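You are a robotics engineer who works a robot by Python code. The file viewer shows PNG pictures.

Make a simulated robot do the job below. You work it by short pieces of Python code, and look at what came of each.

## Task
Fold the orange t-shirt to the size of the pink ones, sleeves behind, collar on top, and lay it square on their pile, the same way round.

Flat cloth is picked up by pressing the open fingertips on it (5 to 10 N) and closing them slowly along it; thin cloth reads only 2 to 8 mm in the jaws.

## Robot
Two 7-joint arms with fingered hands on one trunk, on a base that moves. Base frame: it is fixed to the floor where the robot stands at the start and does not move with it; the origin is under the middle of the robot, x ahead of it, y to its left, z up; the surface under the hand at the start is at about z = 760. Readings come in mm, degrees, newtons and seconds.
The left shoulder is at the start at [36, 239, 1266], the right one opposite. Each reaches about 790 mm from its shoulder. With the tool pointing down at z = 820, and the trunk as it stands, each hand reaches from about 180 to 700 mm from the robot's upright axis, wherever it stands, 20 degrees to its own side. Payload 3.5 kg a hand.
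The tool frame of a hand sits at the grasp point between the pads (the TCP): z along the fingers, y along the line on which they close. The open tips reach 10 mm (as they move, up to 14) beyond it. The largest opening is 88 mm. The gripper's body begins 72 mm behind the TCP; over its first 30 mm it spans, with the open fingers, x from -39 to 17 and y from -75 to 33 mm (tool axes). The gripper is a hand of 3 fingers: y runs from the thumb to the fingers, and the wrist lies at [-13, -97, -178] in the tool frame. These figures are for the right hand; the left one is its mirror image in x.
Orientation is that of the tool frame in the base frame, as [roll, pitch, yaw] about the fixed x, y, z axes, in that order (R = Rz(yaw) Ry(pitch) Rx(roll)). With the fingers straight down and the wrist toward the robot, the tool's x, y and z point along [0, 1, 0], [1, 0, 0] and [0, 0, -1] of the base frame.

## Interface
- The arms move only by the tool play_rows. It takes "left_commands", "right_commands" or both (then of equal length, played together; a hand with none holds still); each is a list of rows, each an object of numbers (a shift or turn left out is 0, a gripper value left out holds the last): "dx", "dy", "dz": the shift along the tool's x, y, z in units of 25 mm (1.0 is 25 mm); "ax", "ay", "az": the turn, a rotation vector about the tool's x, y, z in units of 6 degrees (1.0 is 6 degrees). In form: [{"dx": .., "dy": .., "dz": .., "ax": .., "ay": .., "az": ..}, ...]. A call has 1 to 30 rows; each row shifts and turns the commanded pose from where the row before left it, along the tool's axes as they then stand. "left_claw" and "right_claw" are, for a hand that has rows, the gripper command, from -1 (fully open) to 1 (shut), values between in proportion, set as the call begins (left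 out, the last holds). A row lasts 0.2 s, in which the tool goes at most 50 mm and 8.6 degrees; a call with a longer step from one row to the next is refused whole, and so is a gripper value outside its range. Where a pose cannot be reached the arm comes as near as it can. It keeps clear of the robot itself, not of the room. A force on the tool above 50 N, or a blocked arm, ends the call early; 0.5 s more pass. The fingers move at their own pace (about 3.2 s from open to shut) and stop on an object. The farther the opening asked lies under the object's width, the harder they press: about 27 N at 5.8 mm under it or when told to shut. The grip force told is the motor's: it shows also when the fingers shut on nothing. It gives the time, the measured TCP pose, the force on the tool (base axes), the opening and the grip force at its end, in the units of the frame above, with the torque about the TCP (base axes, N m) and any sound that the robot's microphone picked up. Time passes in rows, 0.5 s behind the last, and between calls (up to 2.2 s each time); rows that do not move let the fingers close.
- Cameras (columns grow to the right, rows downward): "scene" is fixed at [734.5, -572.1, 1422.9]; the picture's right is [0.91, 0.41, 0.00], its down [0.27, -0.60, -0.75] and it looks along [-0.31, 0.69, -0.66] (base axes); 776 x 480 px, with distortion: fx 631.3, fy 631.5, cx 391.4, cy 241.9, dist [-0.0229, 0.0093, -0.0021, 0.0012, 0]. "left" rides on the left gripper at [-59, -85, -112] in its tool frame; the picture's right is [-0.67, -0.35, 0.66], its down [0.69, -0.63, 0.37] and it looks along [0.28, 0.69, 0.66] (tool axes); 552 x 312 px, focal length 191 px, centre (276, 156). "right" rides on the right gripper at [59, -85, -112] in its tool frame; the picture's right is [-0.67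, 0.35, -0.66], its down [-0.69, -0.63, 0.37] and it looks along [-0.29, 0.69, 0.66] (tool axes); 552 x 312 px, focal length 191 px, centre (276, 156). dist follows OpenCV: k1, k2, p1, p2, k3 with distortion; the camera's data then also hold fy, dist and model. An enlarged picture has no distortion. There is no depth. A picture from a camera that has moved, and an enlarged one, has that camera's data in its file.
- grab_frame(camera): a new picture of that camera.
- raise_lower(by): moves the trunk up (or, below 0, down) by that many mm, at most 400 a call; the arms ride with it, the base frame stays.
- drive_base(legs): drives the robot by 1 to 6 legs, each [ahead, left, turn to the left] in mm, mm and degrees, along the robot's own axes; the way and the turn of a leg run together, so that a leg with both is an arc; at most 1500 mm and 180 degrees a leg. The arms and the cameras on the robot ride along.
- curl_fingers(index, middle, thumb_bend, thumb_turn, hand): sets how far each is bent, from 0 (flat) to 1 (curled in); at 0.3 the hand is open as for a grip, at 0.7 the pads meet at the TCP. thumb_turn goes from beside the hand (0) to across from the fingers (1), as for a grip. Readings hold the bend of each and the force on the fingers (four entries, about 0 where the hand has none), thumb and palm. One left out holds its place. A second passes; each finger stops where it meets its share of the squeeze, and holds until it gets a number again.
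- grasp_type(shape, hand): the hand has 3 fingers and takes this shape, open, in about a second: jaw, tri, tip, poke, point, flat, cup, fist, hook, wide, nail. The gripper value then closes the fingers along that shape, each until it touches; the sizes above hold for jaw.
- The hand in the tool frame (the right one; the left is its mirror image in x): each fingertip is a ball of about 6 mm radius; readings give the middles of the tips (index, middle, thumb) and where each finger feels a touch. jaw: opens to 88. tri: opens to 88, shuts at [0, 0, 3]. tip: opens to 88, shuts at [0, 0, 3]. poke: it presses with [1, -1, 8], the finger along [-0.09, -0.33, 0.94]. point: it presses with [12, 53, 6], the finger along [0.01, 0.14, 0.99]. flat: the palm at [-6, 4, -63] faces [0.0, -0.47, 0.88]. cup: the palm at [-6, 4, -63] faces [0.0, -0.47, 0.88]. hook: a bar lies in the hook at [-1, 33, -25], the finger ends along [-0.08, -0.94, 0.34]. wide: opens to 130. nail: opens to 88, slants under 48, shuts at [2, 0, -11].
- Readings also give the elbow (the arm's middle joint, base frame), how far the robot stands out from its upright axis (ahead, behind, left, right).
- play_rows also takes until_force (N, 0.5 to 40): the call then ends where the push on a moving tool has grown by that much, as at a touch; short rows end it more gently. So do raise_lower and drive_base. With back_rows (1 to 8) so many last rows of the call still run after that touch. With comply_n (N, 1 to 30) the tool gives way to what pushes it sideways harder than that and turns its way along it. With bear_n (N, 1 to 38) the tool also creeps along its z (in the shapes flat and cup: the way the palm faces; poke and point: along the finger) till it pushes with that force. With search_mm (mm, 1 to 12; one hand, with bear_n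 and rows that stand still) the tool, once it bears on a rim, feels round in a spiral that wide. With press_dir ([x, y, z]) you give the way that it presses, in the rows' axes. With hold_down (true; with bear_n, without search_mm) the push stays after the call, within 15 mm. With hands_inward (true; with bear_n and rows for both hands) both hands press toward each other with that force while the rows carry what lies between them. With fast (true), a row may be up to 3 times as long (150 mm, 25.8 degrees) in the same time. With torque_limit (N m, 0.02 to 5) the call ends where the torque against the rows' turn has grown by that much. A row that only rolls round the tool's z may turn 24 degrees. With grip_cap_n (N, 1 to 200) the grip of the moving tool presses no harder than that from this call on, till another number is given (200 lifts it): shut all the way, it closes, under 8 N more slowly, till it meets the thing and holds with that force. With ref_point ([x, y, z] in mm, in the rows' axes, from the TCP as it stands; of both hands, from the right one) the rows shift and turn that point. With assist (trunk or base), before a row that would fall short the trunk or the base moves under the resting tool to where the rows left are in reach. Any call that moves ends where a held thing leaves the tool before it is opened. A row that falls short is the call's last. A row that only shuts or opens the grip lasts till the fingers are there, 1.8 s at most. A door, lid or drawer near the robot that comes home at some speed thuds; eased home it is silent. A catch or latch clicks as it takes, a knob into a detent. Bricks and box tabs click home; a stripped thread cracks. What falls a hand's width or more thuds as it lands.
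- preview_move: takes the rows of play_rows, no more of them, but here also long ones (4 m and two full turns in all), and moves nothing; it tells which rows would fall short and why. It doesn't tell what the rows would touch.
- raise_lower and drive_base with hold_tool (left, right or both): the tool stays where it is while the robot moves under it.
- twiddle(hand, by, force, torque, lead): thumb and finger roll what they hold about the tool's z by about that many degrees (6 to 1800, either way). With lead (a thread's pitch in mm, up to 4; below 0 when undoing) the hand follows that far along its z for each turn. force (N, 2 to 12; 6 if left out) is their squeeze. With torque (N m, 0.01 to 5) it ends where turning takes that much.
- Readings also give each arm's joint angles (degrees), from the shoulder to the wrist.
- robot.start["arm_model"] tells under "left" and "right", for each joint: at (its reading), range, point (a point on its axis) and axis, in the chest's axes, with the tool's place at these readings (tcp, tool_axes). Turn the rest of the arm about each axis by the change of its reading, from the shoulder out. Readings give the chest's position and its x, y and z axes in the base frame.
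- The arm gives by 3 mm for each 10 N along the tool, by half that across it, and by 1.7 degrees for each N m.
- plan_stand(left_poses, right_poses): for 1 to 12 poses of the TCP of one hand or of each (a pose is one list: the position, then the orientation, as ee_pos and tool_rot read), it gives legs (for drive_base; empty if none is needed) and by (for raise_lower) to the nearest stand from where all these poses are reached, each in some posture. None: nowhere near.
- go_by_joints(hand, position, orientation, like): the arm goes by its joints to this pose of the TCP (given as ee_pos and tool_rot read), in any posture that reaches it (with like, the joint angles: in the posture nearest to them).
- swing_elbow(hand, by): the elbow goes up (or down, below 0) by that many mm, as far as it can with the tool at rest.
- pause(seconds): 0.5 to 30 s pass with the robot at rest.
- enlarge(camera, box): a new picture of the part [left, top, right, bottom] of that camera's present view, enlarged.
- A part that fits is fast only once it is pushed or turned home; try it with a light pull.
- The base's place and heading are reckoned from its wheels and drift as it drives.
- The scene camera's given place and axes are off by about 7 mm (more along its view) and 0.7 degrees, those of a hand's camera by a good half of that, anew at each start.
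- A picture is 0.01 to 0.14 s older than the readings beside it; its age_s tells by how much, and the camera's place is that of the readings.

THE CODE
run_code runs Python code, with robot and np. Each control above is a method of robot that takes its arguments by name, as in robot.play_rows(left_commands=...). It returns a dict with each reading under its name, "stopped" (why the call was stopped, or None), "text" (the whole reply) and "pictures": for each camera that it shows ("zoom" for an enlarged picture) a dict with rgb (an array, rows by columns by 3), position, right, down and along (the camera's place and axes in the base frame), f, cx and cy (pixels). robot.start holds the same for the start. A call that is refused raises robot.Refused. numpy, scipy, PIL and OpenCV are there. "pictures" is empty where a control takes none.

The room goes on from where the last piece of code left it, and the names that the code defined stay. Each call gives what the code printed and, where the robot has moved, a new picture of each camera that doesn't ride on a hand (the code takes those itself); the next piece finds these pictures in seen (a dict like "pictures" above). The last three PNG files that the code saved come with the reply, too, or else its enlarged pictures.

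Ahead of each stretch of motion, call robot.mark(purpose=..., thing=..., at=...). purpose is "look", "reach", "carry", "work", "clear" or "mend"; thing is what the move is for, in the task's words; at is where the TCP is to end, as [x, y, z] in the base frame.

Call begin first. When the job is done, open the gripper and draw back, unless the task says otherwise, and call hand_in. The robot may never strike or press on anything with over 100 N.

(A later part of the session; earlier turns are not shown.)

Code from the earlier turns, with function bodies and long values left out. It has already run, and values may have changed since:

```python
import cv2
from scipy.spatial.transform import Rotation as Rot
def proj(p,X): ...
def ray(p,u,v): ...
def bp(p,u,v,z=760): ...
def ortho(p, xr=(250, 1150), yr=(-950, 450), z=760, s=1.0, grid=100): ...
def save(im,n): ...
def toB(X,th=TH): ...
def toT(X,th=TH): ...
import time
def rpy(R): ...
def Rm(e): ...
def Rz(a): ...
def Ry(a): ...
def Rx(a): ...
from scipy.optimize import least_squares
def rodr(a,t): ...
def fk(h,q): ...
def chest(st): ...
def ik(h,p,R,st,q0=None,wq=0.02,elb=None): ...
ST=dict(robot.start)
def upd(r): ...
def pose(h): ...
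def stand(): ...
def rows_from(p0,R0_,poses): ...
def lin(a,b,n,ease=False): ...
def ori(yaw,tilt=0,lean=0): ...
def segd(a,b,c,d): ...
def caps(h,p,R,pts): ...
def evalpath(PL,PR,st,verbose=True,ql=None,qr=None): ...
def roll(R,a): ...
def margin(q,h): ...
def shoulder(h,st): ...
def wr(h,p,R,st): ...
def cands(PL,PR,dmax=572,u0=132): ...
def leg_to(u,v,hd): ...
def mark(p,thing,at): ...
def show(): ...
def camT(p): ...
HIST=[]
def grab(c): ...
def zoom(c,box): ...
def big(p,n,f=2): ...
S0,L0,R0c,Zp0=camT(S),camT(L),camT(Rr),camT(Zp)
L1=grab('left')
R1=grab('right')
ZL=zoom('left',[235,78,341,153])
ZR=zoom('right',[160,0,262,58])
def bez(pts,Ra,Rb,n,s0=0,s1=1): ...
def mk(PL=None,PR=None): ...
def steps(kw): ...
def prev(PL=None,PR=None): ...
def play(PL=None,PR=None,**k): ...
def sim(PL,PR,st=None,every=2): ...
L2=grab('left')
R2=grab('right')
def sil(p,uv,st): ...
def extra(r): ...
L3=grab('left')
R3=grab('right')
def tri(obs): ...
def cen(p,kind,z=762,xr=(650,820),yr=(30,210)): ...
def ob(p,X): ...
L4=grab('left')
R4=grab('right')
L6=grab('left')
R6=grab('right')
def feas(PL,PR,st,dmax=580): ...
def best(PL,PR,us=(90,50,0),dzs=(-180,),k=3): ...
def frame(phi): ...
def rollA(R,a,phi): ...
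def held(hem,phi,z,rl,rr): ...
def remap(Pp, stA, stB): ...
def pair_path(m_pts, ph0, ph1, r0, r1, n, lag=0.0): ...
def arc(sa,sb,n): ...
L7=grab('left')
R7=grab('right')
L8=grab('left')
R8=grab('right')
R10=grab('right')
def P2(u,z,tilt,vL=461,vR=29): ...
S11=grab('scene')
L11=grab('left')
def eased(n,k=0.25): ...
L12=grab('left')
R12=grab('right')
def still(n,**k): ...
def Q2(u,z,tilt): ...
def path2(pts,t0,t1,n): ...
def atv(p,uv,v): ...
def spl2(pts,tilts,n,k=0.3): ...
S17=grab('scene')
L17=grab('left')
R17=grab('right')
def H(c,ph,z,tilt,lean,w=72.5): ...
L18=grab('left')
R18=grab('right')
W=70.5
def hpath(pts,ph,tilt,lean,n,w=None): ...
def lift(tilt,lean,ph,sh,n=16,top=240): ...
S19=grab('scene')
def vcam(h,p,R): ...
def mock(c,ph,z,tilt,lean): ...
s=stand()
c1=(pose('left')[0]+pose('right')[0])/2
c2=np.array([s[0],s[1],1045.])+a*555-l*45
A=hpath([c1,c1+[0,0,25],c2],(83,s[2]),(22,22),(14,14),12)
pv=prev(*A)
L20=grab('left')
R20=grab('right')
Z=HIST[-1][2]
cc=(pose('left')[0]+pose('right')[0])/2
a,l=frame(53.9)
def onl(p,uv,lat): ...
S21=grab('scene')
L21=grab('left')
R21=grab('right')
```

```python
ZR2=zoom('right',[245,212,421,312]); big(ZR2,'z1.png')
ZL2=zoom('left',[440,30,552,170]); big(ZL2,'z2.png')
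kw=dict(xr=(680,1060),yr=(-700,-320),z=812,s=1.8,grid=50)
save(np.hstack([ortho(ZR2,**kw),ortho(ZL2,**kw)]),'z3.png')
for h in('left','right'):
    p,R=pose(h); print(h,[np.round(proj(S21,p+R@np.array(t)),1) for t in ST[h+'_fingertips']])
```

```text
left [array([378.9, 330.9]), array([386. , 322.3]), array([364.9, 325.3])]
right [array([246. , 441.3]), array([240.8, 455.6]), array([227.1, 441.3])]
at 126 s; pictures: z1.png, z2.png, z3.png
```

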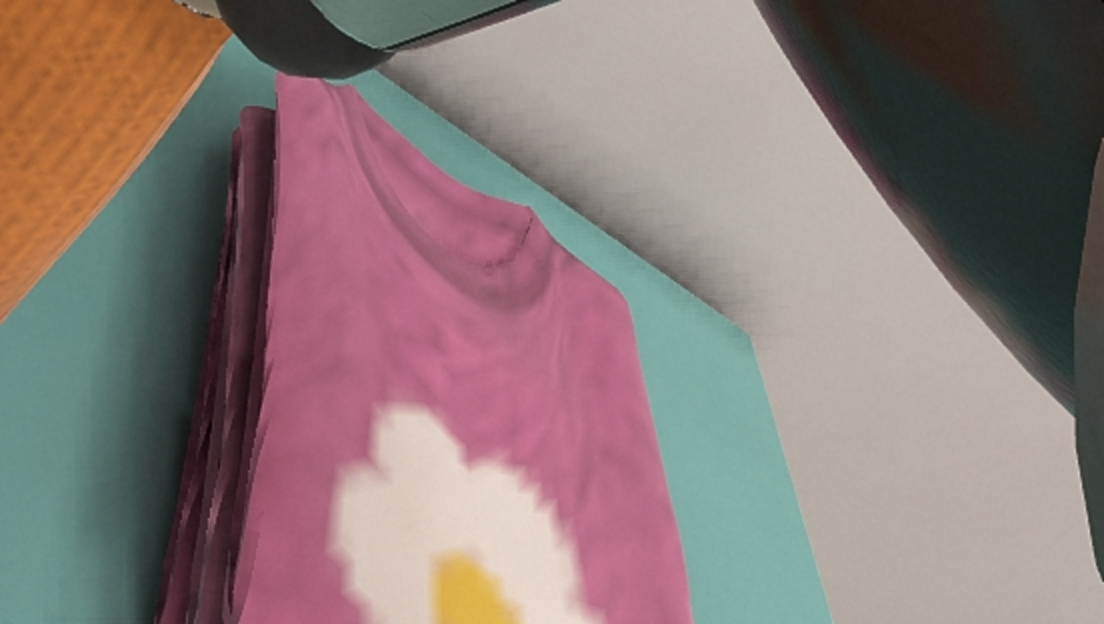

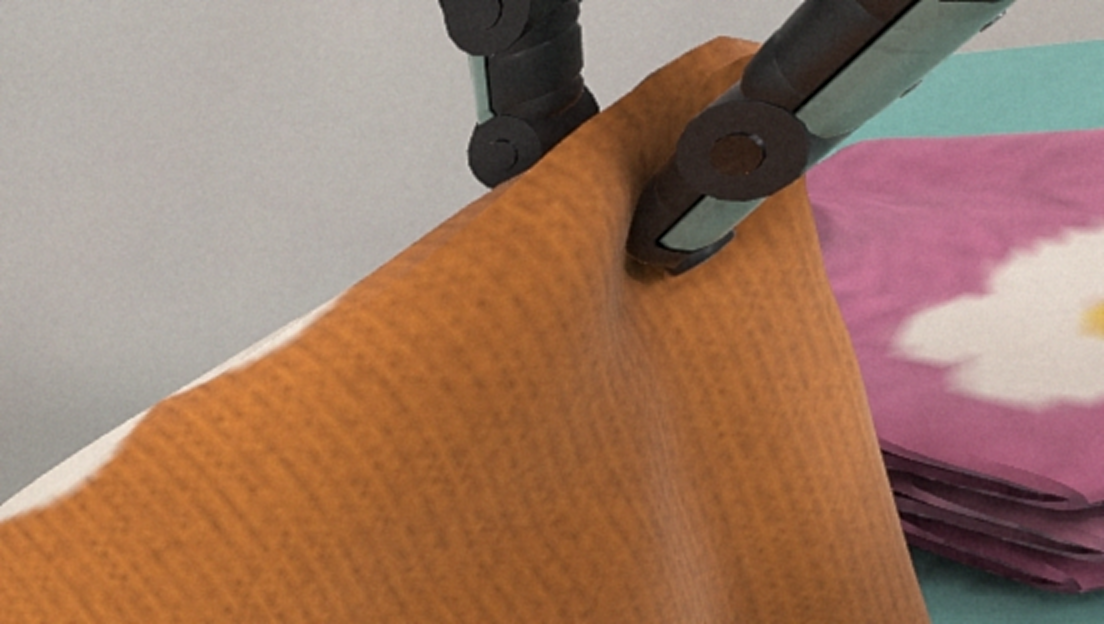

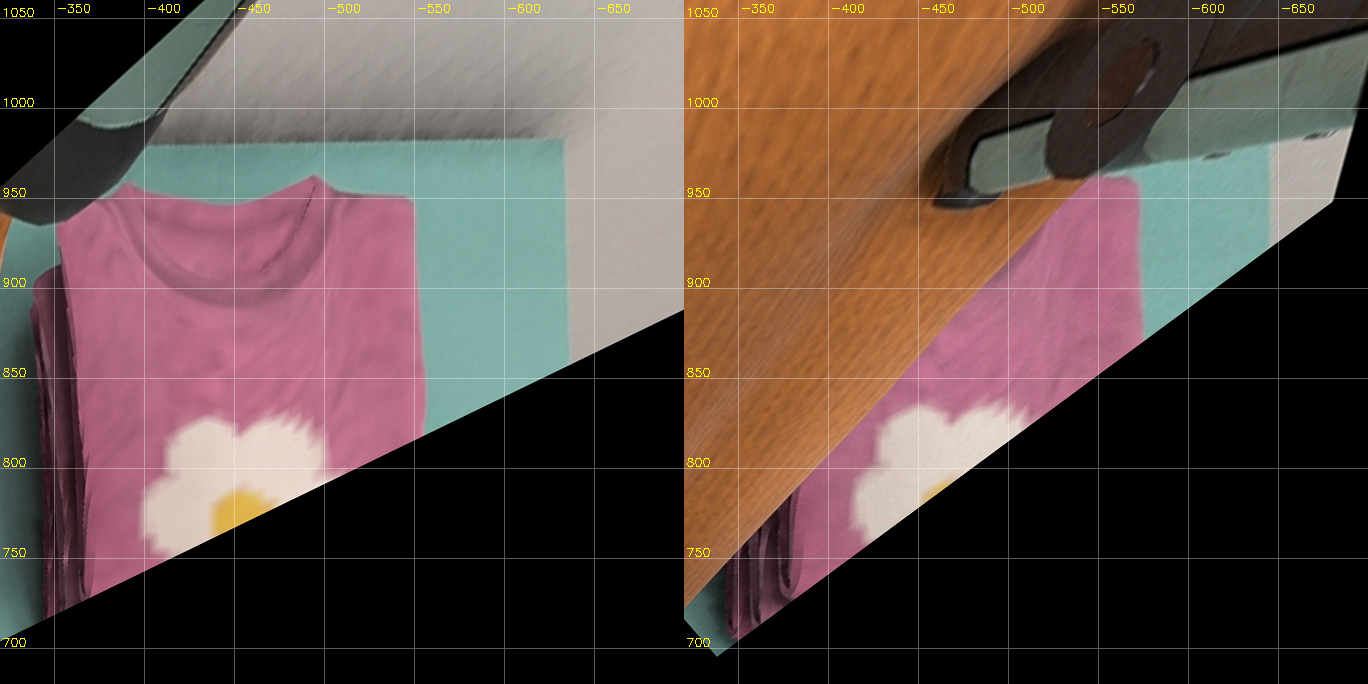

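```python
# views: name -> (picture, camera, stand index)
V=dict(S0=(S0,'s',0),L0=(L0,'l',0),R0=(R0c,'r',0),Zp0=(Zp0,'r',0),L1=(L1,'l',1),R1=(R1,'r',1),ZL=(ZL,'l',1),ZR=(ZR,'r',1),
 L2=(L2,'l',2),R2=(R2,'r',2),L3=(L3,'l',3),R3=(R3,'r',3),L4=(L4,'l',3),R4=(R4,'r',3),L6=(L6,'l',3),R6=(R6,'r',3),R7=(R7,'r',3),
 L8=(L8,'l',4),R8=(R8,'r',4),R10=(R10,'r',4),L11=(L11,'l',4),L12=(L12,'l',4),R12=(R12,'r',4),L17=(L17,'l',4),R17=(R17,'r',4),S17=(S17,'s',0),S11=(S11,'s',0),
 L18=(L18,'l',5),R18=(R18,'r',5),L20=(L20,'l',5),R20=(R20,'r',5),L21=(L21,'l',6),R21=(R21,'r',6),ZR2=(ZR2,'r',6),ZL2=(ZL2,'l',6))
TB=[356,1048,-712,558]
from scipy.ndimage import map_coordinates,gaussian_filter
def edge_obs(p):
    rgb=p['rgb'].astype(float); teal=gaussian_filter((rgb[...,1]-rgb[...,0])/(rgb[...,1]+rgb[...,0]+1),0.6); br=rgb.mean(2); out=[]; o=p['position']; Hh,Ww=teal.shape
    for k,(ax,val,sg) in enumerate([(0,TB[0],-1),(0,TB[1],1),(1,TB[2],-1),(1,TB[3],1)]):
        if sg*(o[ax]-val)>0: continue
        rng=np.arange(TB[2]+30,TB[3]-30,35) if ax==0 else np.arange(TB[0]+30,TB[1]-30,35)
        for t in rng:
            X=np.zeros(3);X[ax]=val;X[1-ax]=t;X[2]=763; X2=X.copy();X2[1-ax]+=5; X3=X.copy();X3[ax]+=sg*5
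            a,b,c=proj(p,[X,X2,X3])
            if not np.isfinite([a,b,c]).all(): continue
            tn=(b-a)/np.linalg.norm(b-a); nn=np.array([-tn[1],tn[0]]); nn*=np.sign(nn@(c-a))
            R_=8*p['f']/191 if p['f']<600 or 'dist' not in p else 14
            s=np.arange(-R_,R_,0.25); q=a+s[:,None]*nn
            if q.min()<2 or q[:,0].max()>Ww-3 or q[:,1].max()>Hh-3: continue
            y=map_coordinates(teal,[q[:,1],q[:,0]],order=1); bb=map_coordinates(br,[q[:,1],q[:,0]],order=1)
            yi,yo=y[:6].mean(),y[-6:].mean()
            if yi<0.13 or not -0.10<yo<0.01 or bb.min()<70: continue
            cr=np.nonzero(np.diff(np.sign(y-(yi+yo)/2)))[0]
            if len(cr)==1: out.append((k,q[cr[0]]+0.125*nn))
    return out
EO={n:edge_obs(v[0]) for n,v in V.items() if n not in('S17','S11')}
print({n:np.bincount([k for k,_ in e],minlength=4).tolist() for n,e in EO.items()})
PO=[]  # view, point, direction from the told camera
def add(v,pt,X): d=np.asarray(X,float)-V[v][0]['position']; PO.append((v,pt,d/np.linalg.norm(d)))
for v in('S0','L0','R0','L2','L3'): add(v,'fl0',cen(V[v][0],'y',z=769)[0])
for v in('S17','L18','R18'): add(v,'fl2',cen(V[v][0],'y',z=777,xr=(440,590),yr=(240,380))[0])
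for v in('Zp0','ZL','ZR'): add(v,'pfl',cen(V[v][0],'y',z=803,xr=(720,860),yr=(-540,-410))[0])
for v,pt,X in [('ZL','notch',(844.4,-476.9,803)),('ZL','nkR',(992.5,-522.5,803)),('ZL','NL',(741.9,-388.1,803)),('ZL','FR',(980,-579.4,803)),
 ('ZR','notch',(848.8,-459.4,803)),('ZR','NL',(746.3,-373.8,803)),
 ('Zp0','notch',(825.6,-474.4,803)),('Zp0','nkR',(967.5,-520,803)),('Zp0','nkL',(965.6,-413.1,803)),('Zp0','NL',(728.1,-388.1,803)),('Zp0','FR',(955.6,-576.9,803)),('Zp0','FL',(945,-373.8,803)),
 ('ZR2','notch',(817.8,-452.8,812)),('ZR2','nkR',(962.8,-494.4,812)),('ZR2','nkL',(958.9,-391.1,812)),('ZR2','FR',(949.4,-549.4,812)),('ZR2','FL',(934.4,-352.2,812)),
 ('ZL2','notch',(826.1,-468.3,812)),('ZL2','FR',(961.1,-571.7,812)),('ZL2','NL',(727.8,-378.9,812))]: add(v,pt,X)
for v,pt,uv in [('S0','hemL',(450,253)),('R0','hemL',(30.75,46.25)),('L0','hemL',(368.75,247.25)),('R2','hemL',(190,174.7)),('R3','hemL',(241.75,138.25)),('R4','hemL',(280.5,127)),('S0','hemR',(269,391)),('R0','hemR',(152.25,233.25))]:
    PO.append((v,pt,ray(V[v][0],*uv)))
names=sorted({p for _,p,_ in PO}); X0={n:tri([(V[v][0]['position'],d) for v,p,d in PO if p==n])[0] for n in names}
for n in names:
    if n in('FL','nkL'): X0[n]=np.array([940,-380,815.])
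STC=np.array([(0,0),(117,181),(126,256),(91,254),(88,206),(84,-117),(88,-112)],float)
def corr(x,v):
    p,c,s=V[v]; m=x['slr'.index(c)*6:][:6]; B=np.array([p['right'],p['down'],p['along']]).T
    Q=B@Rot.from_rotvec(np.radians(m[3:])).as_matrix()@np.linalg.inv(B); o=p['position']+B@m[:3]
    if s>0:
        e=x[18+3*(s-1):][:3]; G=Rz(e[2]); cc=np.r_[STC[s],0]; o=G@(o-cc)+cc+[e[0],e[1],0]; Q=G@Q
    return o,Q
ER={n:[(k,ray(V[n][0],*uv)) for k,uv in e] for n,e in EO.items()}
def resid(x,parts=False):
    C={v:corr(x,v) for v in V}; tb=x[36:42]; Xs=x[42:].reshape(-1,3); r1=[];r2=[]
    G=Rz(tb[5])
    for n,e in ER.items():
        o,Q=C[n]; wgt=1/np.sqrt(max(1,len(e)/6))
        for k,d in e:
            ax=0 if k<2 else 1; A=np.zeros(3);A[ax]=tb[k];A[2]=tb[4]; T=np.zeros(3);T[1-ax]=1
            nrm=np.cross(G@T,G@A-o); r1.append(wgt*np.degrees((Q@d)@nrm/np.linalg.norm(nrm))/0.12)
    for v,p,d in PO:
        o,Q=C[v]; w=Xs[names.index(p)]-o; r2+=list(np.degrees(np.cross(Q@d,w/np.linalg.norm(w)))/(0.08 if p in('fl0','fl2','pfl') else 0.15))
    pri=list(x[:3]/5)+list(x[3:6]/0.45)+list(x[6:9]/2.5)+list(x[9:12]/0.25)+list(x[12:15]/2.5)+list(x[15:18]/0.25)
    E=np.vstack([[0,0,0],x[18:36].reshape(-1,3)]); sg=np.array([[6,6,1],[2,2,.3],[2,2,.3],[6,6,1],[6,6,1],[5,5,1]])
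    pri+=list((np.diff(E,axis=0)/sg).ravel())+[(tb[4]-761.5)/1.5]
    return (r1,r2) if parts else np.r_[r1,r2,pri]
x0=np.r_[np.zeros(36),TB,762,0,np.concatenate([X0[n] for n in names])]
t0=time.time(); sol=least_squares(resid,x0,loss='soft_l1',max_nfev=25); xs=sol.x; print(time.time()-t0)
r1,r2=resid(xs,True); print('rms',np.std(r1),np.std(r2))
with np.printoptions(precision=2):
    print('mounts\n',xs[:18].reshape(3,6)); print('drift\n',xs[18:36].reshape(-1,3)); print('table',xs[36:42])
def toOdo(X,s=6):
    e=xs[18+3*(s-1):][:3]; cc=np.r_[STC[s],0]; return Rz(-e[2])@(np.asarray(X,float)-cc-[e[0],e[1],0])+cc
for i,n in enumerate(names): print(n,xs[42+3*i:][:3],'now',toOdo(xs[42+3*i:][:3]))
print('edge now',[toOdo(Rz(xs[41])@[xs[36],v,762]) for v in(-112,-470)])
```

```text
{'S0': [12, 0, 0, 13], 'L0': [2, 15, 0, 11], 'R0': [1, 16, 5, 0], 'Zp0': [0, 1, 5, 0], 'L1': [0, 8, 14, 0], 'R1': [0, 1, 17, 0], 'ZL': [0, 1, 1, 0], 'ZR': [0, 1, 1, 0], 'L2': [0, 18, 1, 0], 'R2': [0, 6, 0, 10], 'L3': [0, 5, 0, 0], 'R3': [0, 0, 0, 5], 'L4': [0, 4, 0, 0], 'R4': [0, 0, 0, 4], 'L6': [0, 13, 0, 0], 'R6': [0, 3, 0, 5], 'R7': [9, 0, 0, 4], 'L8': [0, 0, 0, 2], 'R8': [1, 0, 0, 0], 'R10': [2, 0, 0, 0], 'L11': [0, 2, 0, 13], 'L12': [0, 7, 0, 3], 'R12': [0, 9, 0, 0], 'L17': [0, 5, 0, 6], 'R17': [0, 10, 0, 0], 'L18': [1, 0, 0, 9], 'R18': [5, 0, 0, 8], 'L20': [0, 2, 0, 1], 'R20': [0, 8, 0, 0], 'L21': [0, 8, 2, 4], 'R21': [0, 2, 3, 0], 'ZR2': [0, 2, 3, 0], 'ZL2': [0, 0, 2, 0]}
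10.269044160842896
rms 0.4155170905915221 0.7577894055209609
mounts
 [[-1.78  1.82 -5.08  0.22 -0.18 -0.03]
 [ 3.73 -0.72  0.99 -0.71 -0.12  0.06]
 [ 3.29  3.15  0.69  0.2   0.14 -0.1 ]]
drift
 [[-0.72  4.35 -0.91]
 [ 0.58  2.53 -1.15]
 [ 1.68  2.67 -1.23]
 [-0.51  3.   -0.26]
 [-1.64 -0.75 -0.15]
 [-1.36  2.38 -0.78]]
table [ 352.77 1050.2  -728.99  560.78  761.48    0.23]
FL [ 939.8 -370.8  809. ] now [ 944.6 -361.6  809. ]
FR [ 936.2 -556.9  819.4] now [ 943.5 -547.7  819.4]
NL [ 712.8 -373.   822.2] now [ 717.7 -366.8  822.2]
fl0 [734.9 116.1 768.4] now [733.1 122.5 768.4]
fl2 [510.9 306.1 774.1] now [506.6 309.4 774.1]
hemL [442.1 299.1 762.1] now [437.9 301.5 762.1]
hemR [444.  -65.7 763.3] now [444.8 -63.2 763.3]
nkL [ 939.1 -394.5  824.6] now [ 944.2 -385.3  824.6]
nkR [ 946.5 -500.5  821.5] now [ 953.1 -491.2  821.5]
notch [ 797.6 -448.9  830.1] now [ 803.5 -441.6  830.1]
pfl [ 746.8 -450.   831.9] now [ 752.7 -443.4  831.9]
edge now [array([ 354.6, -109.3,  762. ]), array([ 360.9, -467.3,  762. ])]
at 126 s; pictures: none, as the robot has not moved
```

```python
def fixed(v,s=6):
    p=dict(V[v][0]); o,Q=corr(xs,v); e=xs[18+3*(s-1):][:3]; G=Rz(-e[2])
    p['position']=toOdo(o,s)
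    for k in('right','down','along'): p[k]=G@Q@p[k]
    return p
def mfix(p,c):   # correct the mount only
    p=dict(p); m=xs['slr'.index(c)*6:][:6]; B=np.array([p['right'],p['down'],p['along']]).T
    Q=B@Rot.from_rotvec(np.radians(m[3:])).as_matrix()@np.linalg.inv(B); p['position']=p['position']+B@m[:3]
    for k in('right','down','along'): p[k]=Q@p[k]
    return p
kw=dict(xr=(680,990),yr=(-590,-320),z=822,s=1.9,grid=50)
save(np.vstack([np.hstack([ortho(fixed(v),**kw) for v in('ZL','ZR','Zp0')]),np.hstack([ortho(fixed(v),**kw) for v in('ZR2','ZL2','L2')])]),'z3.png')
```

```text
at 126 s; pictures: z3.png
```

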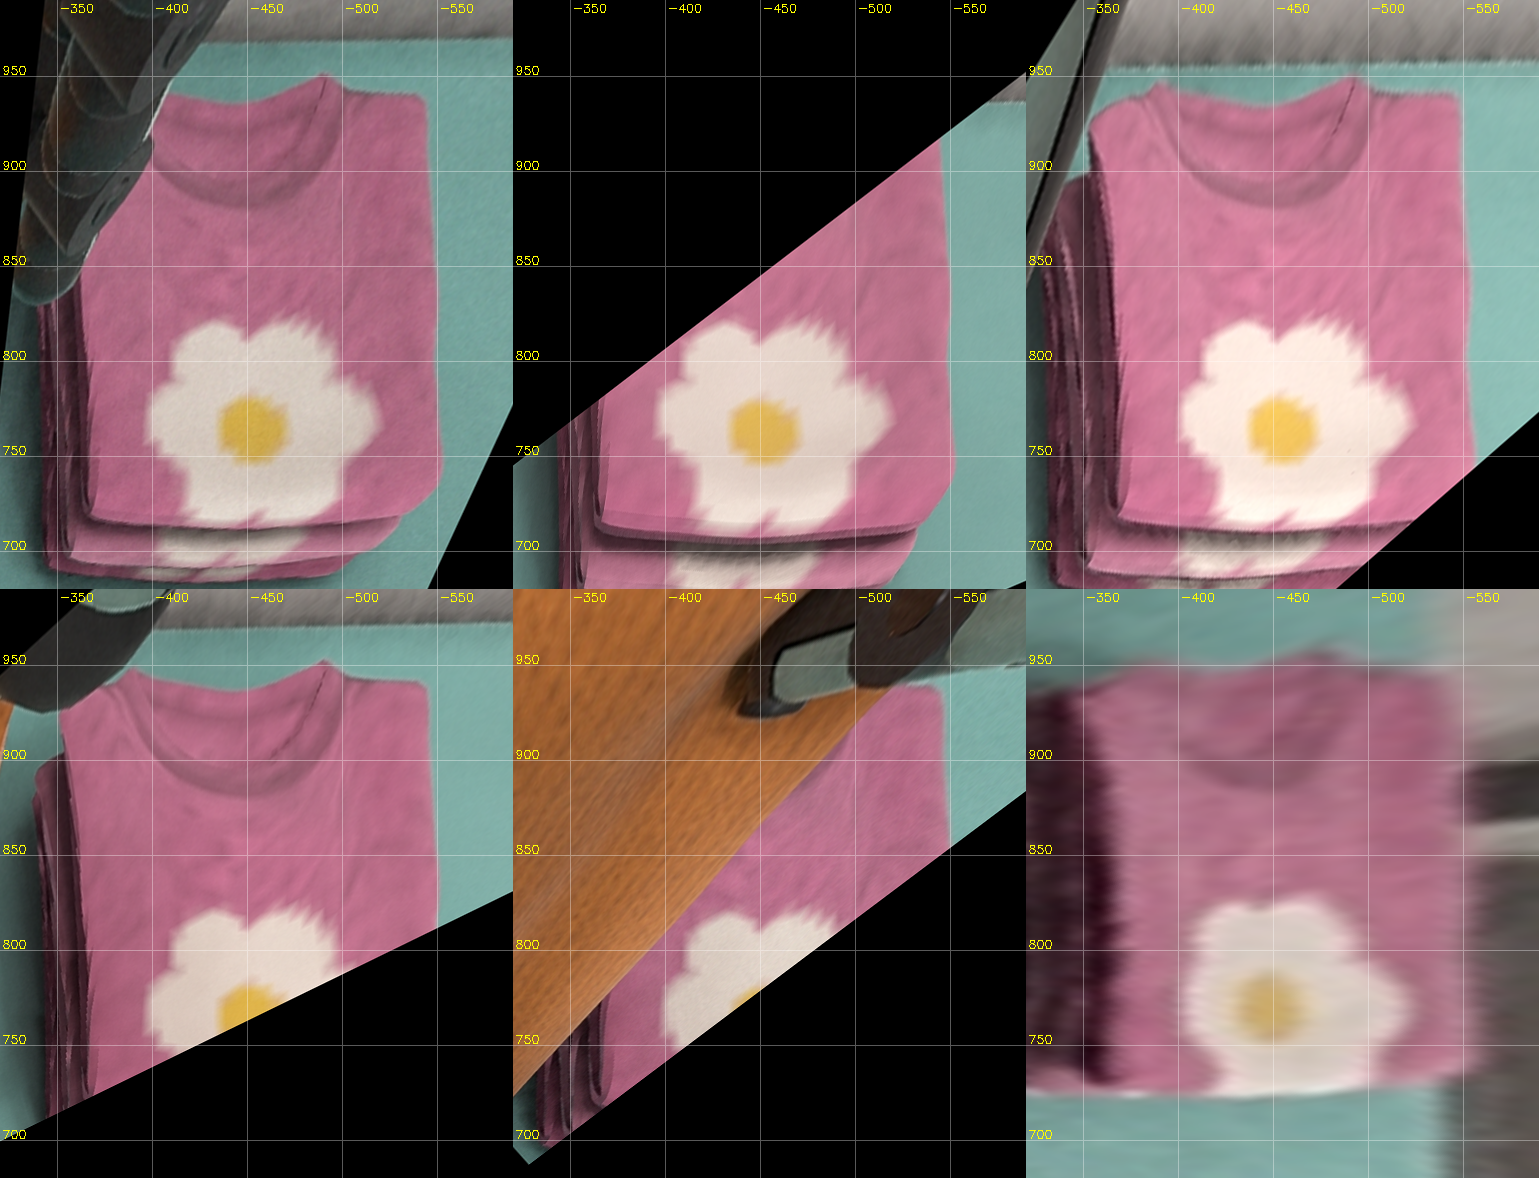

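```python
cur=stand(); PC=np.array([828,-455.]); PPH=1.5; aP,lP=frame(PPH)
def HP(s,z,tilt,lean=14): return H(PC+aP[:2]*(s-828),PPH,z,tilt,lean,w=W)
for dz in (cur[3],-190):
  for ub in (148,156):
    for tl,ln in ((60,14),(60,20),(52,18)):
        stF=(ub,-473,1.5,dz)
        K=[HP(850,1075,55,ln),HP(950,1065,tl,ln),HP(950,1030,tl,ln),HP(890,990,tl,ln),HP(820,930,52,ln),HP(734,852,45,14)]
        r=robot.preview_move(**mk(remap([k[0] for k in K],stF,cur),remap([k[1] for k in K],stF,cur)))
        print(round(dz),ub,tl,ln,' | '.join(l[:105] for l in r['text'].split('\n') if 'fingertips' not in l))
stF=(150,-473,1.5,cur[3]); K=[HP(850,1075,55,18),HP(950,1065,60,18),HP(950,1030,60,18),HP(890,990,60,18),HP(820,930,52,16),HP(734,852,45,14)]
print(evalpath([k[0] for k in K],[k[1] for k in K],stF,True,ST['left_joint angles'],ST['right_joint angles']))
```

```text
-142 148 60 14 every row is in reach
-142 148 60 20 every row is in reach
-142 148 52 18 every row is in reach
-142 156 60 14 every row is in reach
-142 156 60 20 every row is in reach
-142 156 52 18 every row is in reach
-190 148 60 14 every row is in reach
-190 148 60 20 every row is in reach
-190 148 52 18 every row is in reach
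-190 156 60 14 every row is in reach
-190 156 60 20 every row is in reach
-190 156 52 18 every row is in reach
L [ 67  37 -51  81   0 -43  99] 0.0 elb [ 451 -125 1049] | R [ 63  32 -42  81   1 -42  88] 0.0 elb [ 464 -793 1023] gap 54
L [ 81  19 -63  30 -57 -18 152] 0.1 elb [ 482 -233 1088] | R [ 80  18 -55  30 -62 -16 148] 0.1 elb [ 493 -694 1082] gap 54
L [ 79  15 -58  22 -81 -19 170] 0.4 elb [ 479 -252 1071] | R [ 79  14 -56  22 -83 -18 170] 0.4 elb [ 489 -676 1071] gap 54
L [ 67  29 -63  59 -39 -35 137] 0.0 elb [ 458 -164 1031] | R [ 67  28 -62  59 -39 -34 136] 0.0 elb [ 473 -765 1029] gap 54
L [ 60  36 -66  80 -18 -49 125] 0.0 elb [ 433 -121 1008] | R [ 59  35 -65  80 -19 -49 124] 0.0 elb [ 451 -809 1005] gap 45
L [ 49  38 -68  95 -14 -62 123] 0.0 elb [395 -98 964] | R [ 48  37 -67  95 -14 -62 122] 0.0 elb [ 412 -834  960] gap 37
[ 0.4 36.7 22.1]
at 126 s; pictures: scene
```

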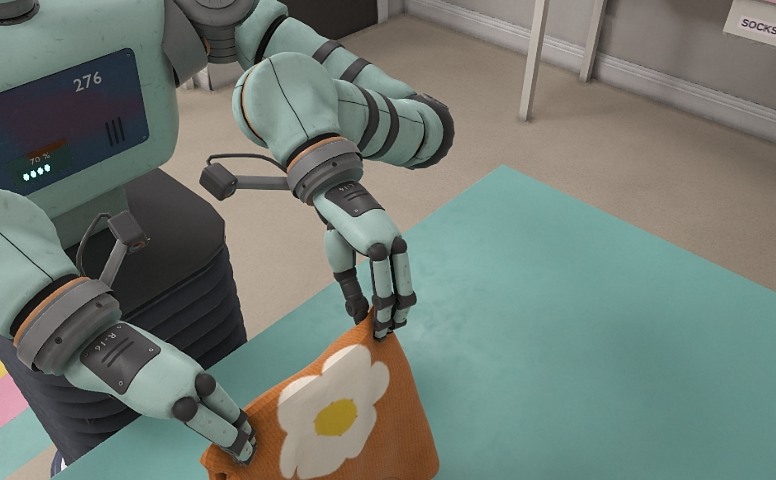

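```python
R1f=fixed('R1'); print('leg foot',[bp(R1f,u/2,v/2,0) for u,v in [(399,380),(405,392),(411,388)]])
def rob(p,st):
    q=dict(p); G=Rz(-st[2]); q['position']=G@(p['position']-[st[0],st[1],0])
    for k in('right','down','along'): q[k]=G@p[k]
    return q
L14=[p for t,c,p in HIST if c=='left' and 81<t<83][0]
views=[rob(mfix(R7,'r'),(91,254.5,-48.5)),rob(mfix(L14,'l'),(88.1,205.9,11.1)),rob(mfix(R0c,'r'),(2.6,1.3,19.5)),rob(mfix(R6,'r'),(91,254.5,-48.5))]
print([v['position'] for v in views])
save(np.vstack([np.hstack([ortho(v,xr=(-100,400),yr=(-320,320),z=z,s=0.65,grid=100) for v in views]) for z in (60,130,200)]),'z3.png')
```

```text
leg foot [array([ 426.2, -672.7,    0. ]), array([ 386.3, -684.4,    0. ]), array([ 395.5, -705.3,    0. ])]
[array([ 410.7,   81.1, 1277.8]), array([ 331.6,  119.3, 1062.7]), array([ 322. , -170.7, 1167.1]), array([ 321.4,  108.5, 1030.4])]
at 126 s; pictures: z3.png
```

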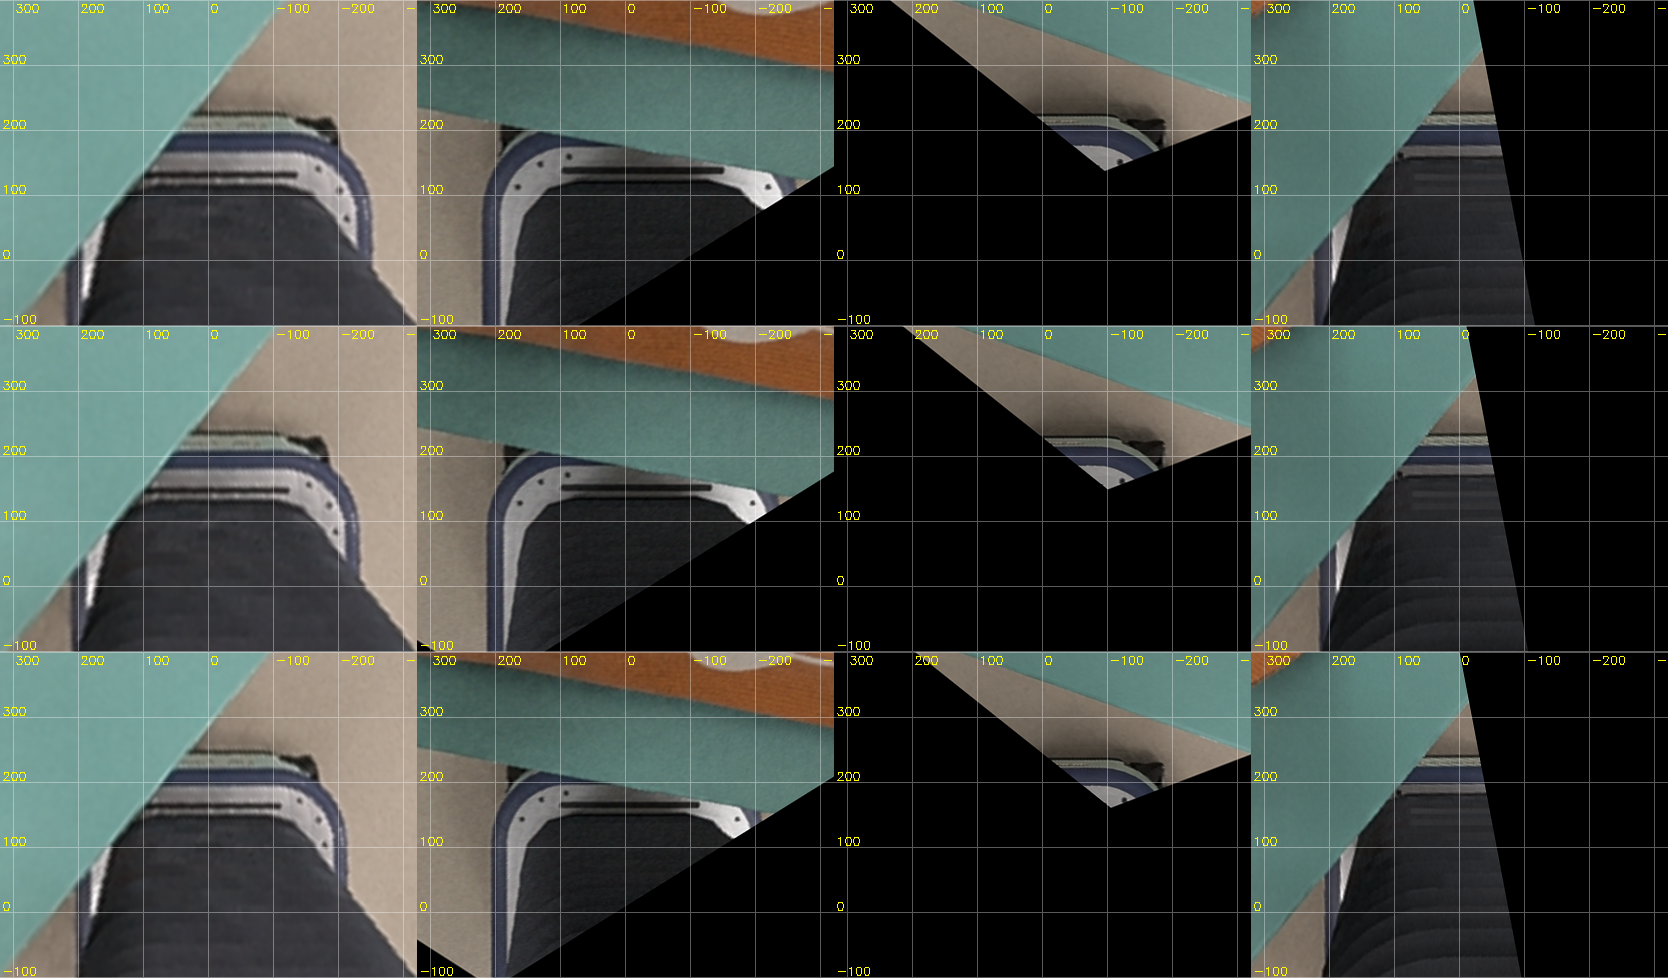

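```python
cur=stand(); stF=(147,-430,0,cur[3]); c1=(pose('left')[0]+pose('right')[0])/2
tL,tR=HP(835,1082,48,16); c2=remap([((tL[0]+tR[0])/2,np.eye(3))],stF,cur)[0][0]
A=hpath([c1,c1+[40,0,35],c2],(cur[2],cur[2]+PPH),(22,48),(14,16),11)
pv=prev(*A)
if 'every row' in pv['text']:
    mark('carry','orange t-shirt',tL[0])
    r=play(*A); show()
    S22=grab('scene'); save(S22['rgb'],'z0.png')
    if not r['stopped']:
        r=extra(upd(robot.drive_base(legs=[leg_to(*stF[:3])]))); show()
L22=grab('left'); R22=grab('right'); big(L22,'l.png'); big(R22,'r.png')
```

```text
{'left_commands': (np.float64(17.1), np.float64(3.1)), 'right_commands': (np.float64(17.5), np.float64(3.1))}
every row is in reach
left joints allow a turn about the tool's z of: [330.0, -100.0]
right joints allow a turn about the tool's z of: [110.0, -50.0]
stops so far: 1
t 129.6 stopped None stand [  88.1 -112.4    2.7 -141.6]
left [ 772.   -36.  1082.1] z [ 73. -22. -64.] y [67.  4. 74.] F [-1.5, 0.8, -2.6] w 1.2 g 26.7 q [ 71.  37. -43.  98.  19. -69.  92.] elb [ 425.8  239.  1030.9]
right [ 781.7 -175.9 1082. ] z [ 69.  32. -64.] y [67.  5. 74.] F [-0.4, 0.0, 0.7] w 1.6 g 27.0 q [ 63.  37. -30. 100.  23. -60.  74.] elb [ 434.3 -453.5  997. ]
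stops so far: 1
t 132.5 stopped None stand [ 144.9 -423.3    0.1 -141.6]
left [ 831.2 -379.1 1082.2] z [ 72. -25. -64.] y [67.  1. 74.] F [-0.9, 1.3, -1.2] w 1.2 g 27.0 q [ 72.  37. -43.  98.  19. -69.  92.] elb [ 498.3  -87.4 1031. ]
right [ 834.8 -518.7 1081.2] z [ 71.  29. -64.] y [67.  2. 74.] F [-0.6, 0.0, 0.4] w 1.6 g 27.4 q [ 63.  37. -30. 100.  23. -60.  74.] elb [ 475.8 -779.2  997. ]
at 133 s; pictures: scene, z0.png, l.png, r.png
```

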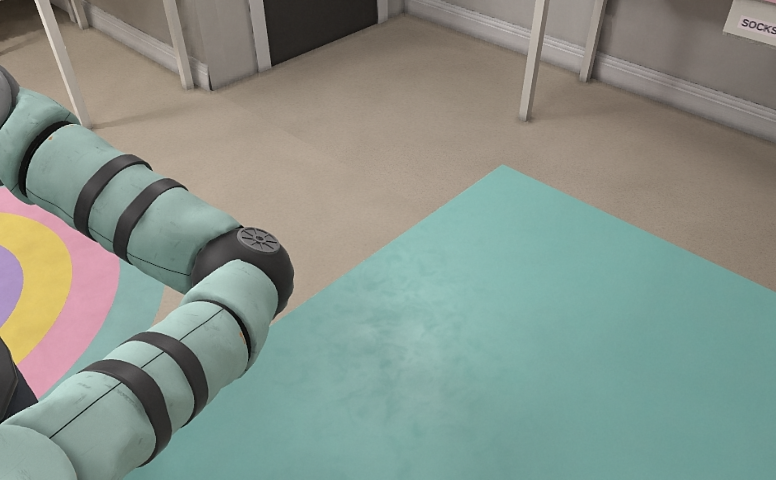

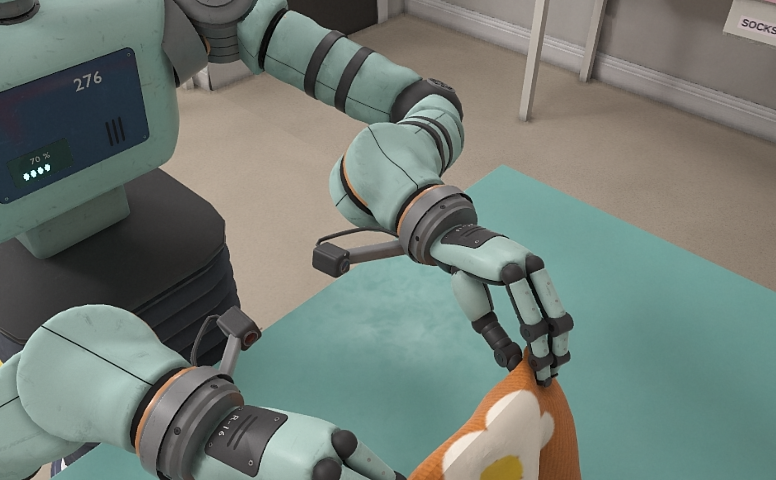

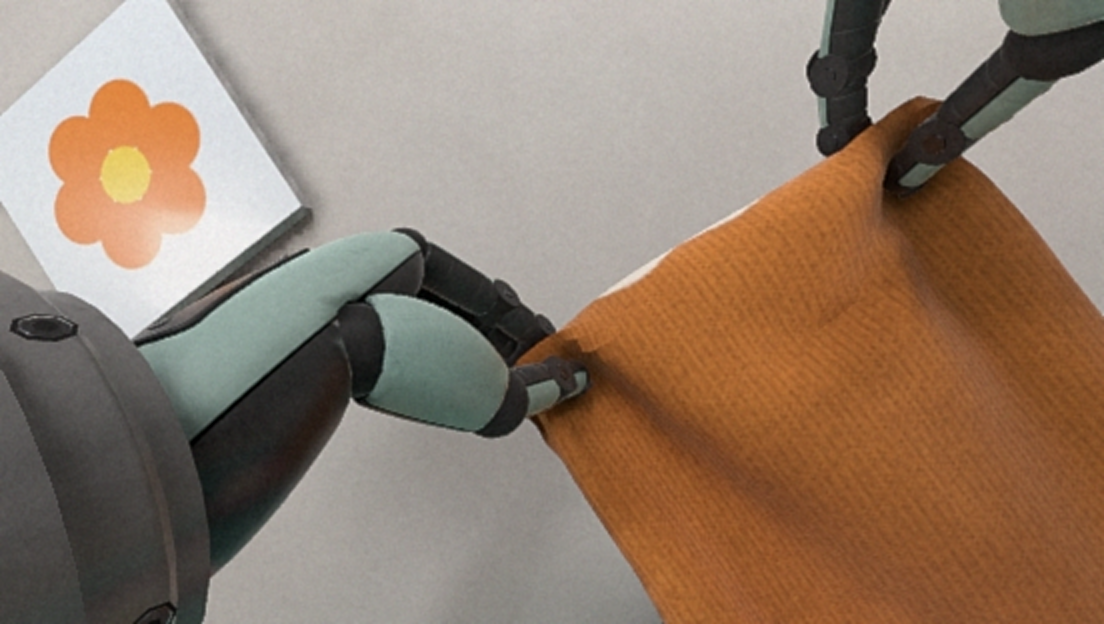

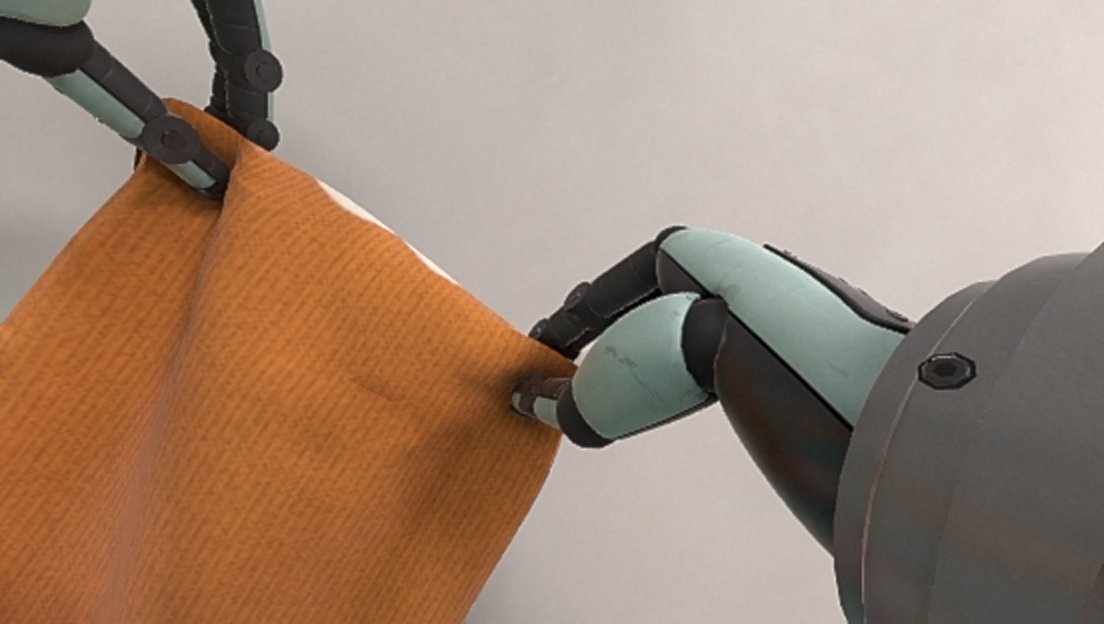

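```python
V['L7']=(L7,'l',3)
def atu(p,uv,u): d=ray(p,*uv); return p['position']+d*(u-p['position'][0])/d[0]
L7f,L21f=fixed('L7'),fixed('L21'); L22f=mfix(L22,'l')
for u in(1050,1065,1080):
    print(u,'L7',atu(L7f,(233.75,74),u),atu(L7f,(290.25,27.5),u),'L21',atu(L21f,(124.75,25.3),u),'L22',atu(L22f,(151.3,103.3),u))
print(tri([(L7f['position'],ray(L7f,233.75,74)),(L21f['position'],ray(L21f,124.75,25.3))]))
print(tri([(L7f['position'],ray(L7f,290.25,27.5)),(L21f['position'],ray(L21f,124.75,25.3))]))
S23=grab('scene')
def crop(p,c,r=40,f=8):
    x,y=c; im=cv2.resize(np.ascontiguousarray(np.pad(p['rgb'],((r,r),(r,r),(0,0)))[y:y+2*r,x:x+2*r]),None,fx=f,fy=f,interpolation=cv2.INTER_CUBIC); return im
save(np.hstack([crop(S22,(435,100)),crop(S23,(258,245))]),'z1.png')
save(np.hstack([crop(L7,(234,74),16,12),crop(L7,(290,28),16,12),crop(L21,(125,25),16,12),crop(L22,(151,103),16,12)]),'z2.png')
```

```text
1050 L7 [1050.    76.7 1350.8] [1050.  -207.4 1346.5] L21 [1050.    78.7 1349.8] L22 [1050.  -213.1 1347.3]
1065 L7 [1065.    65.9 1357.2] [1065.  -228.1 1352.7] L21 [1065.    83.8 1356.1] L22 [1065.  -204.9 1357.4]
1080 L7 [1080.    55.1 1363.6] [1080.  -248.8 1359. ] L21 [1080.    88.8 1362.5] L22 [1080.  -196.7 1367.5]
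(array([1048.1,   78.2, 1349.5]), [0.5, 0.5])
(array([ 882.9,   22.3, 1278.2]), [1.1, 1.1])
at 134 s; pictures: z1.png, z2.png
```

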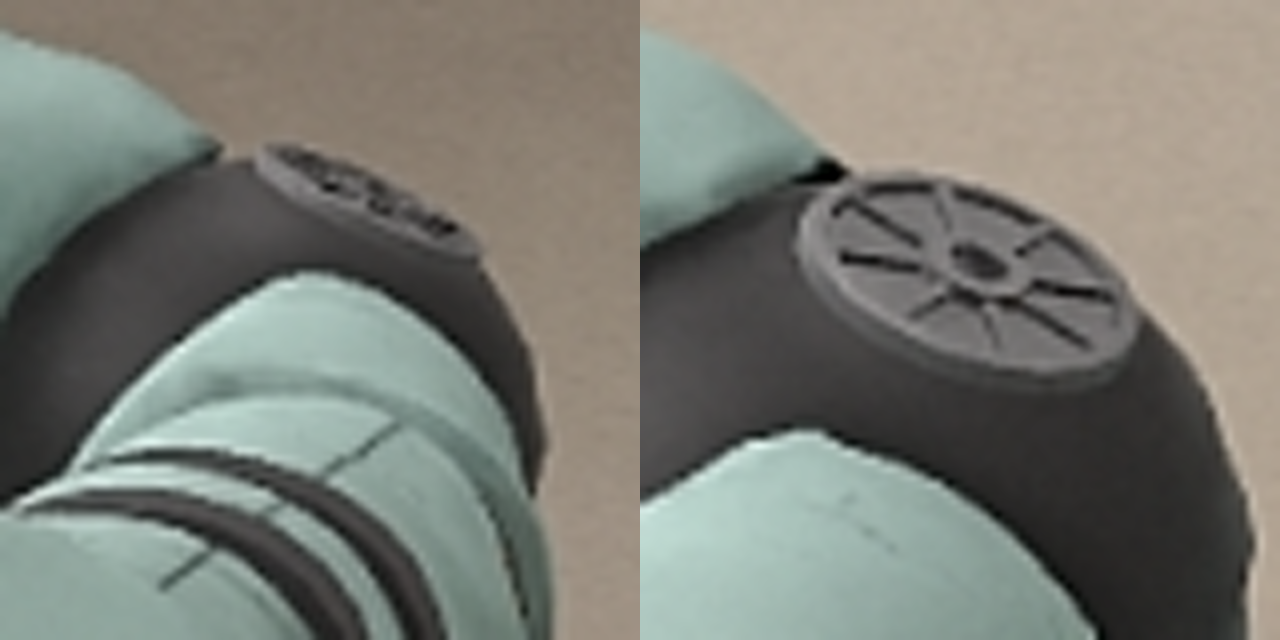

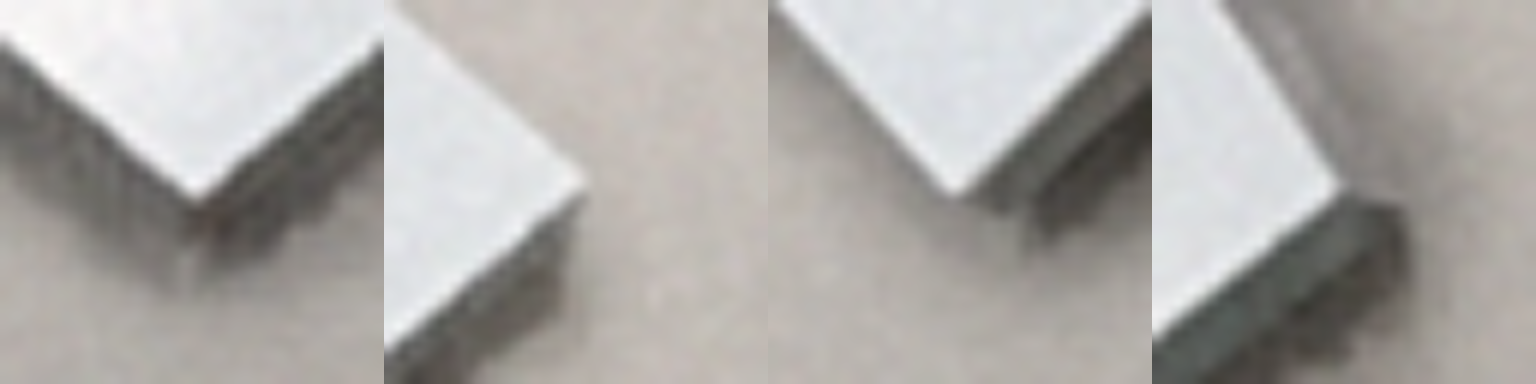

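```python
def splP(pts,tilts,leans,n,k=0.3):
    pts=np.array(pts,float); s=np.r_[0,np.cumsum(np.linalg.norm(np.diff(pts,axis=0),axis=1))]; s/=s[-1]
    from scipy.interpolate import PchipInterpolator
    c=PchipInterpolator(s,pts); K=[HP(*c(t),np.interp(t,s,tilts),np.interp(t,s,leans)) for t in eased(n,k)]
    return [k[0] for k in K],[k[1] for k in K]
c1=(pose('left')[0]+pose('right')[0])/2
A=splP([(c1[0],c1[2]),(900,1078),(938,1068),(948,1050)],[48,51,53,53],[16,16,16,16],12,0.8)
B=splP([(948,1050),(948,1026),(925,1012),(894,990),(868,968)],[53,53,53,52,51],[16]*5,16,0.4)
Cc=splP([(868,968),(800,903),(762,870),(735,853)],[51,48,46,45],[16,15,14,14],2)
pv=prev(A[0]+B[0]+Cc[0],A[1]+B[1]+Cc[1])
if 'every row' in pv['text']:
    mark('carry','orange t-shirt',HP(735,853,45)[0][0])
    r=play(A[0]+B[0],A[1]+B[1]); show()
L23=grab('left'); R23=grab('right'); big(L23,'l.png'); big(R23,'r.png')
```

```text
{'left_commands': (np.float64(88.2), np.float64(3.4)), 'right_commands': (np.float64(88.2), np.float64(3.4))}
every row is in reach
left joints allow a turn about the tool's z of: [320.0, -110.0]
right joints allow a turn about the tool's z of: [80.0, -310.0]
stops so far: 1
t 140.0 stopped None stand [ 145.  -423.3    0.1 -141.9]
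left [ 865.6 -382.3  968.3] z [ 75. -26. -61.] y [63.  2. 77.] F [-1.6, 0.7, 0.6] w 1.2 g 26.7 q [ 61.  28. -44.  83.  -9. -49.  96.] elb [ 476.4 -115.3  966. ]
right [ 869.5 -523.6  968.2] z [ 74.  29. -60.] y [63.  2. 78.] F [0.4, -2.5, 1.4] w 1.6 g 26.9 q [ 52.  27. -28.  85.  -2. -36.  70.] elb [ 447.2 -749.   933. ]
at 140 s; pictures: scene, l.png, r.png
```

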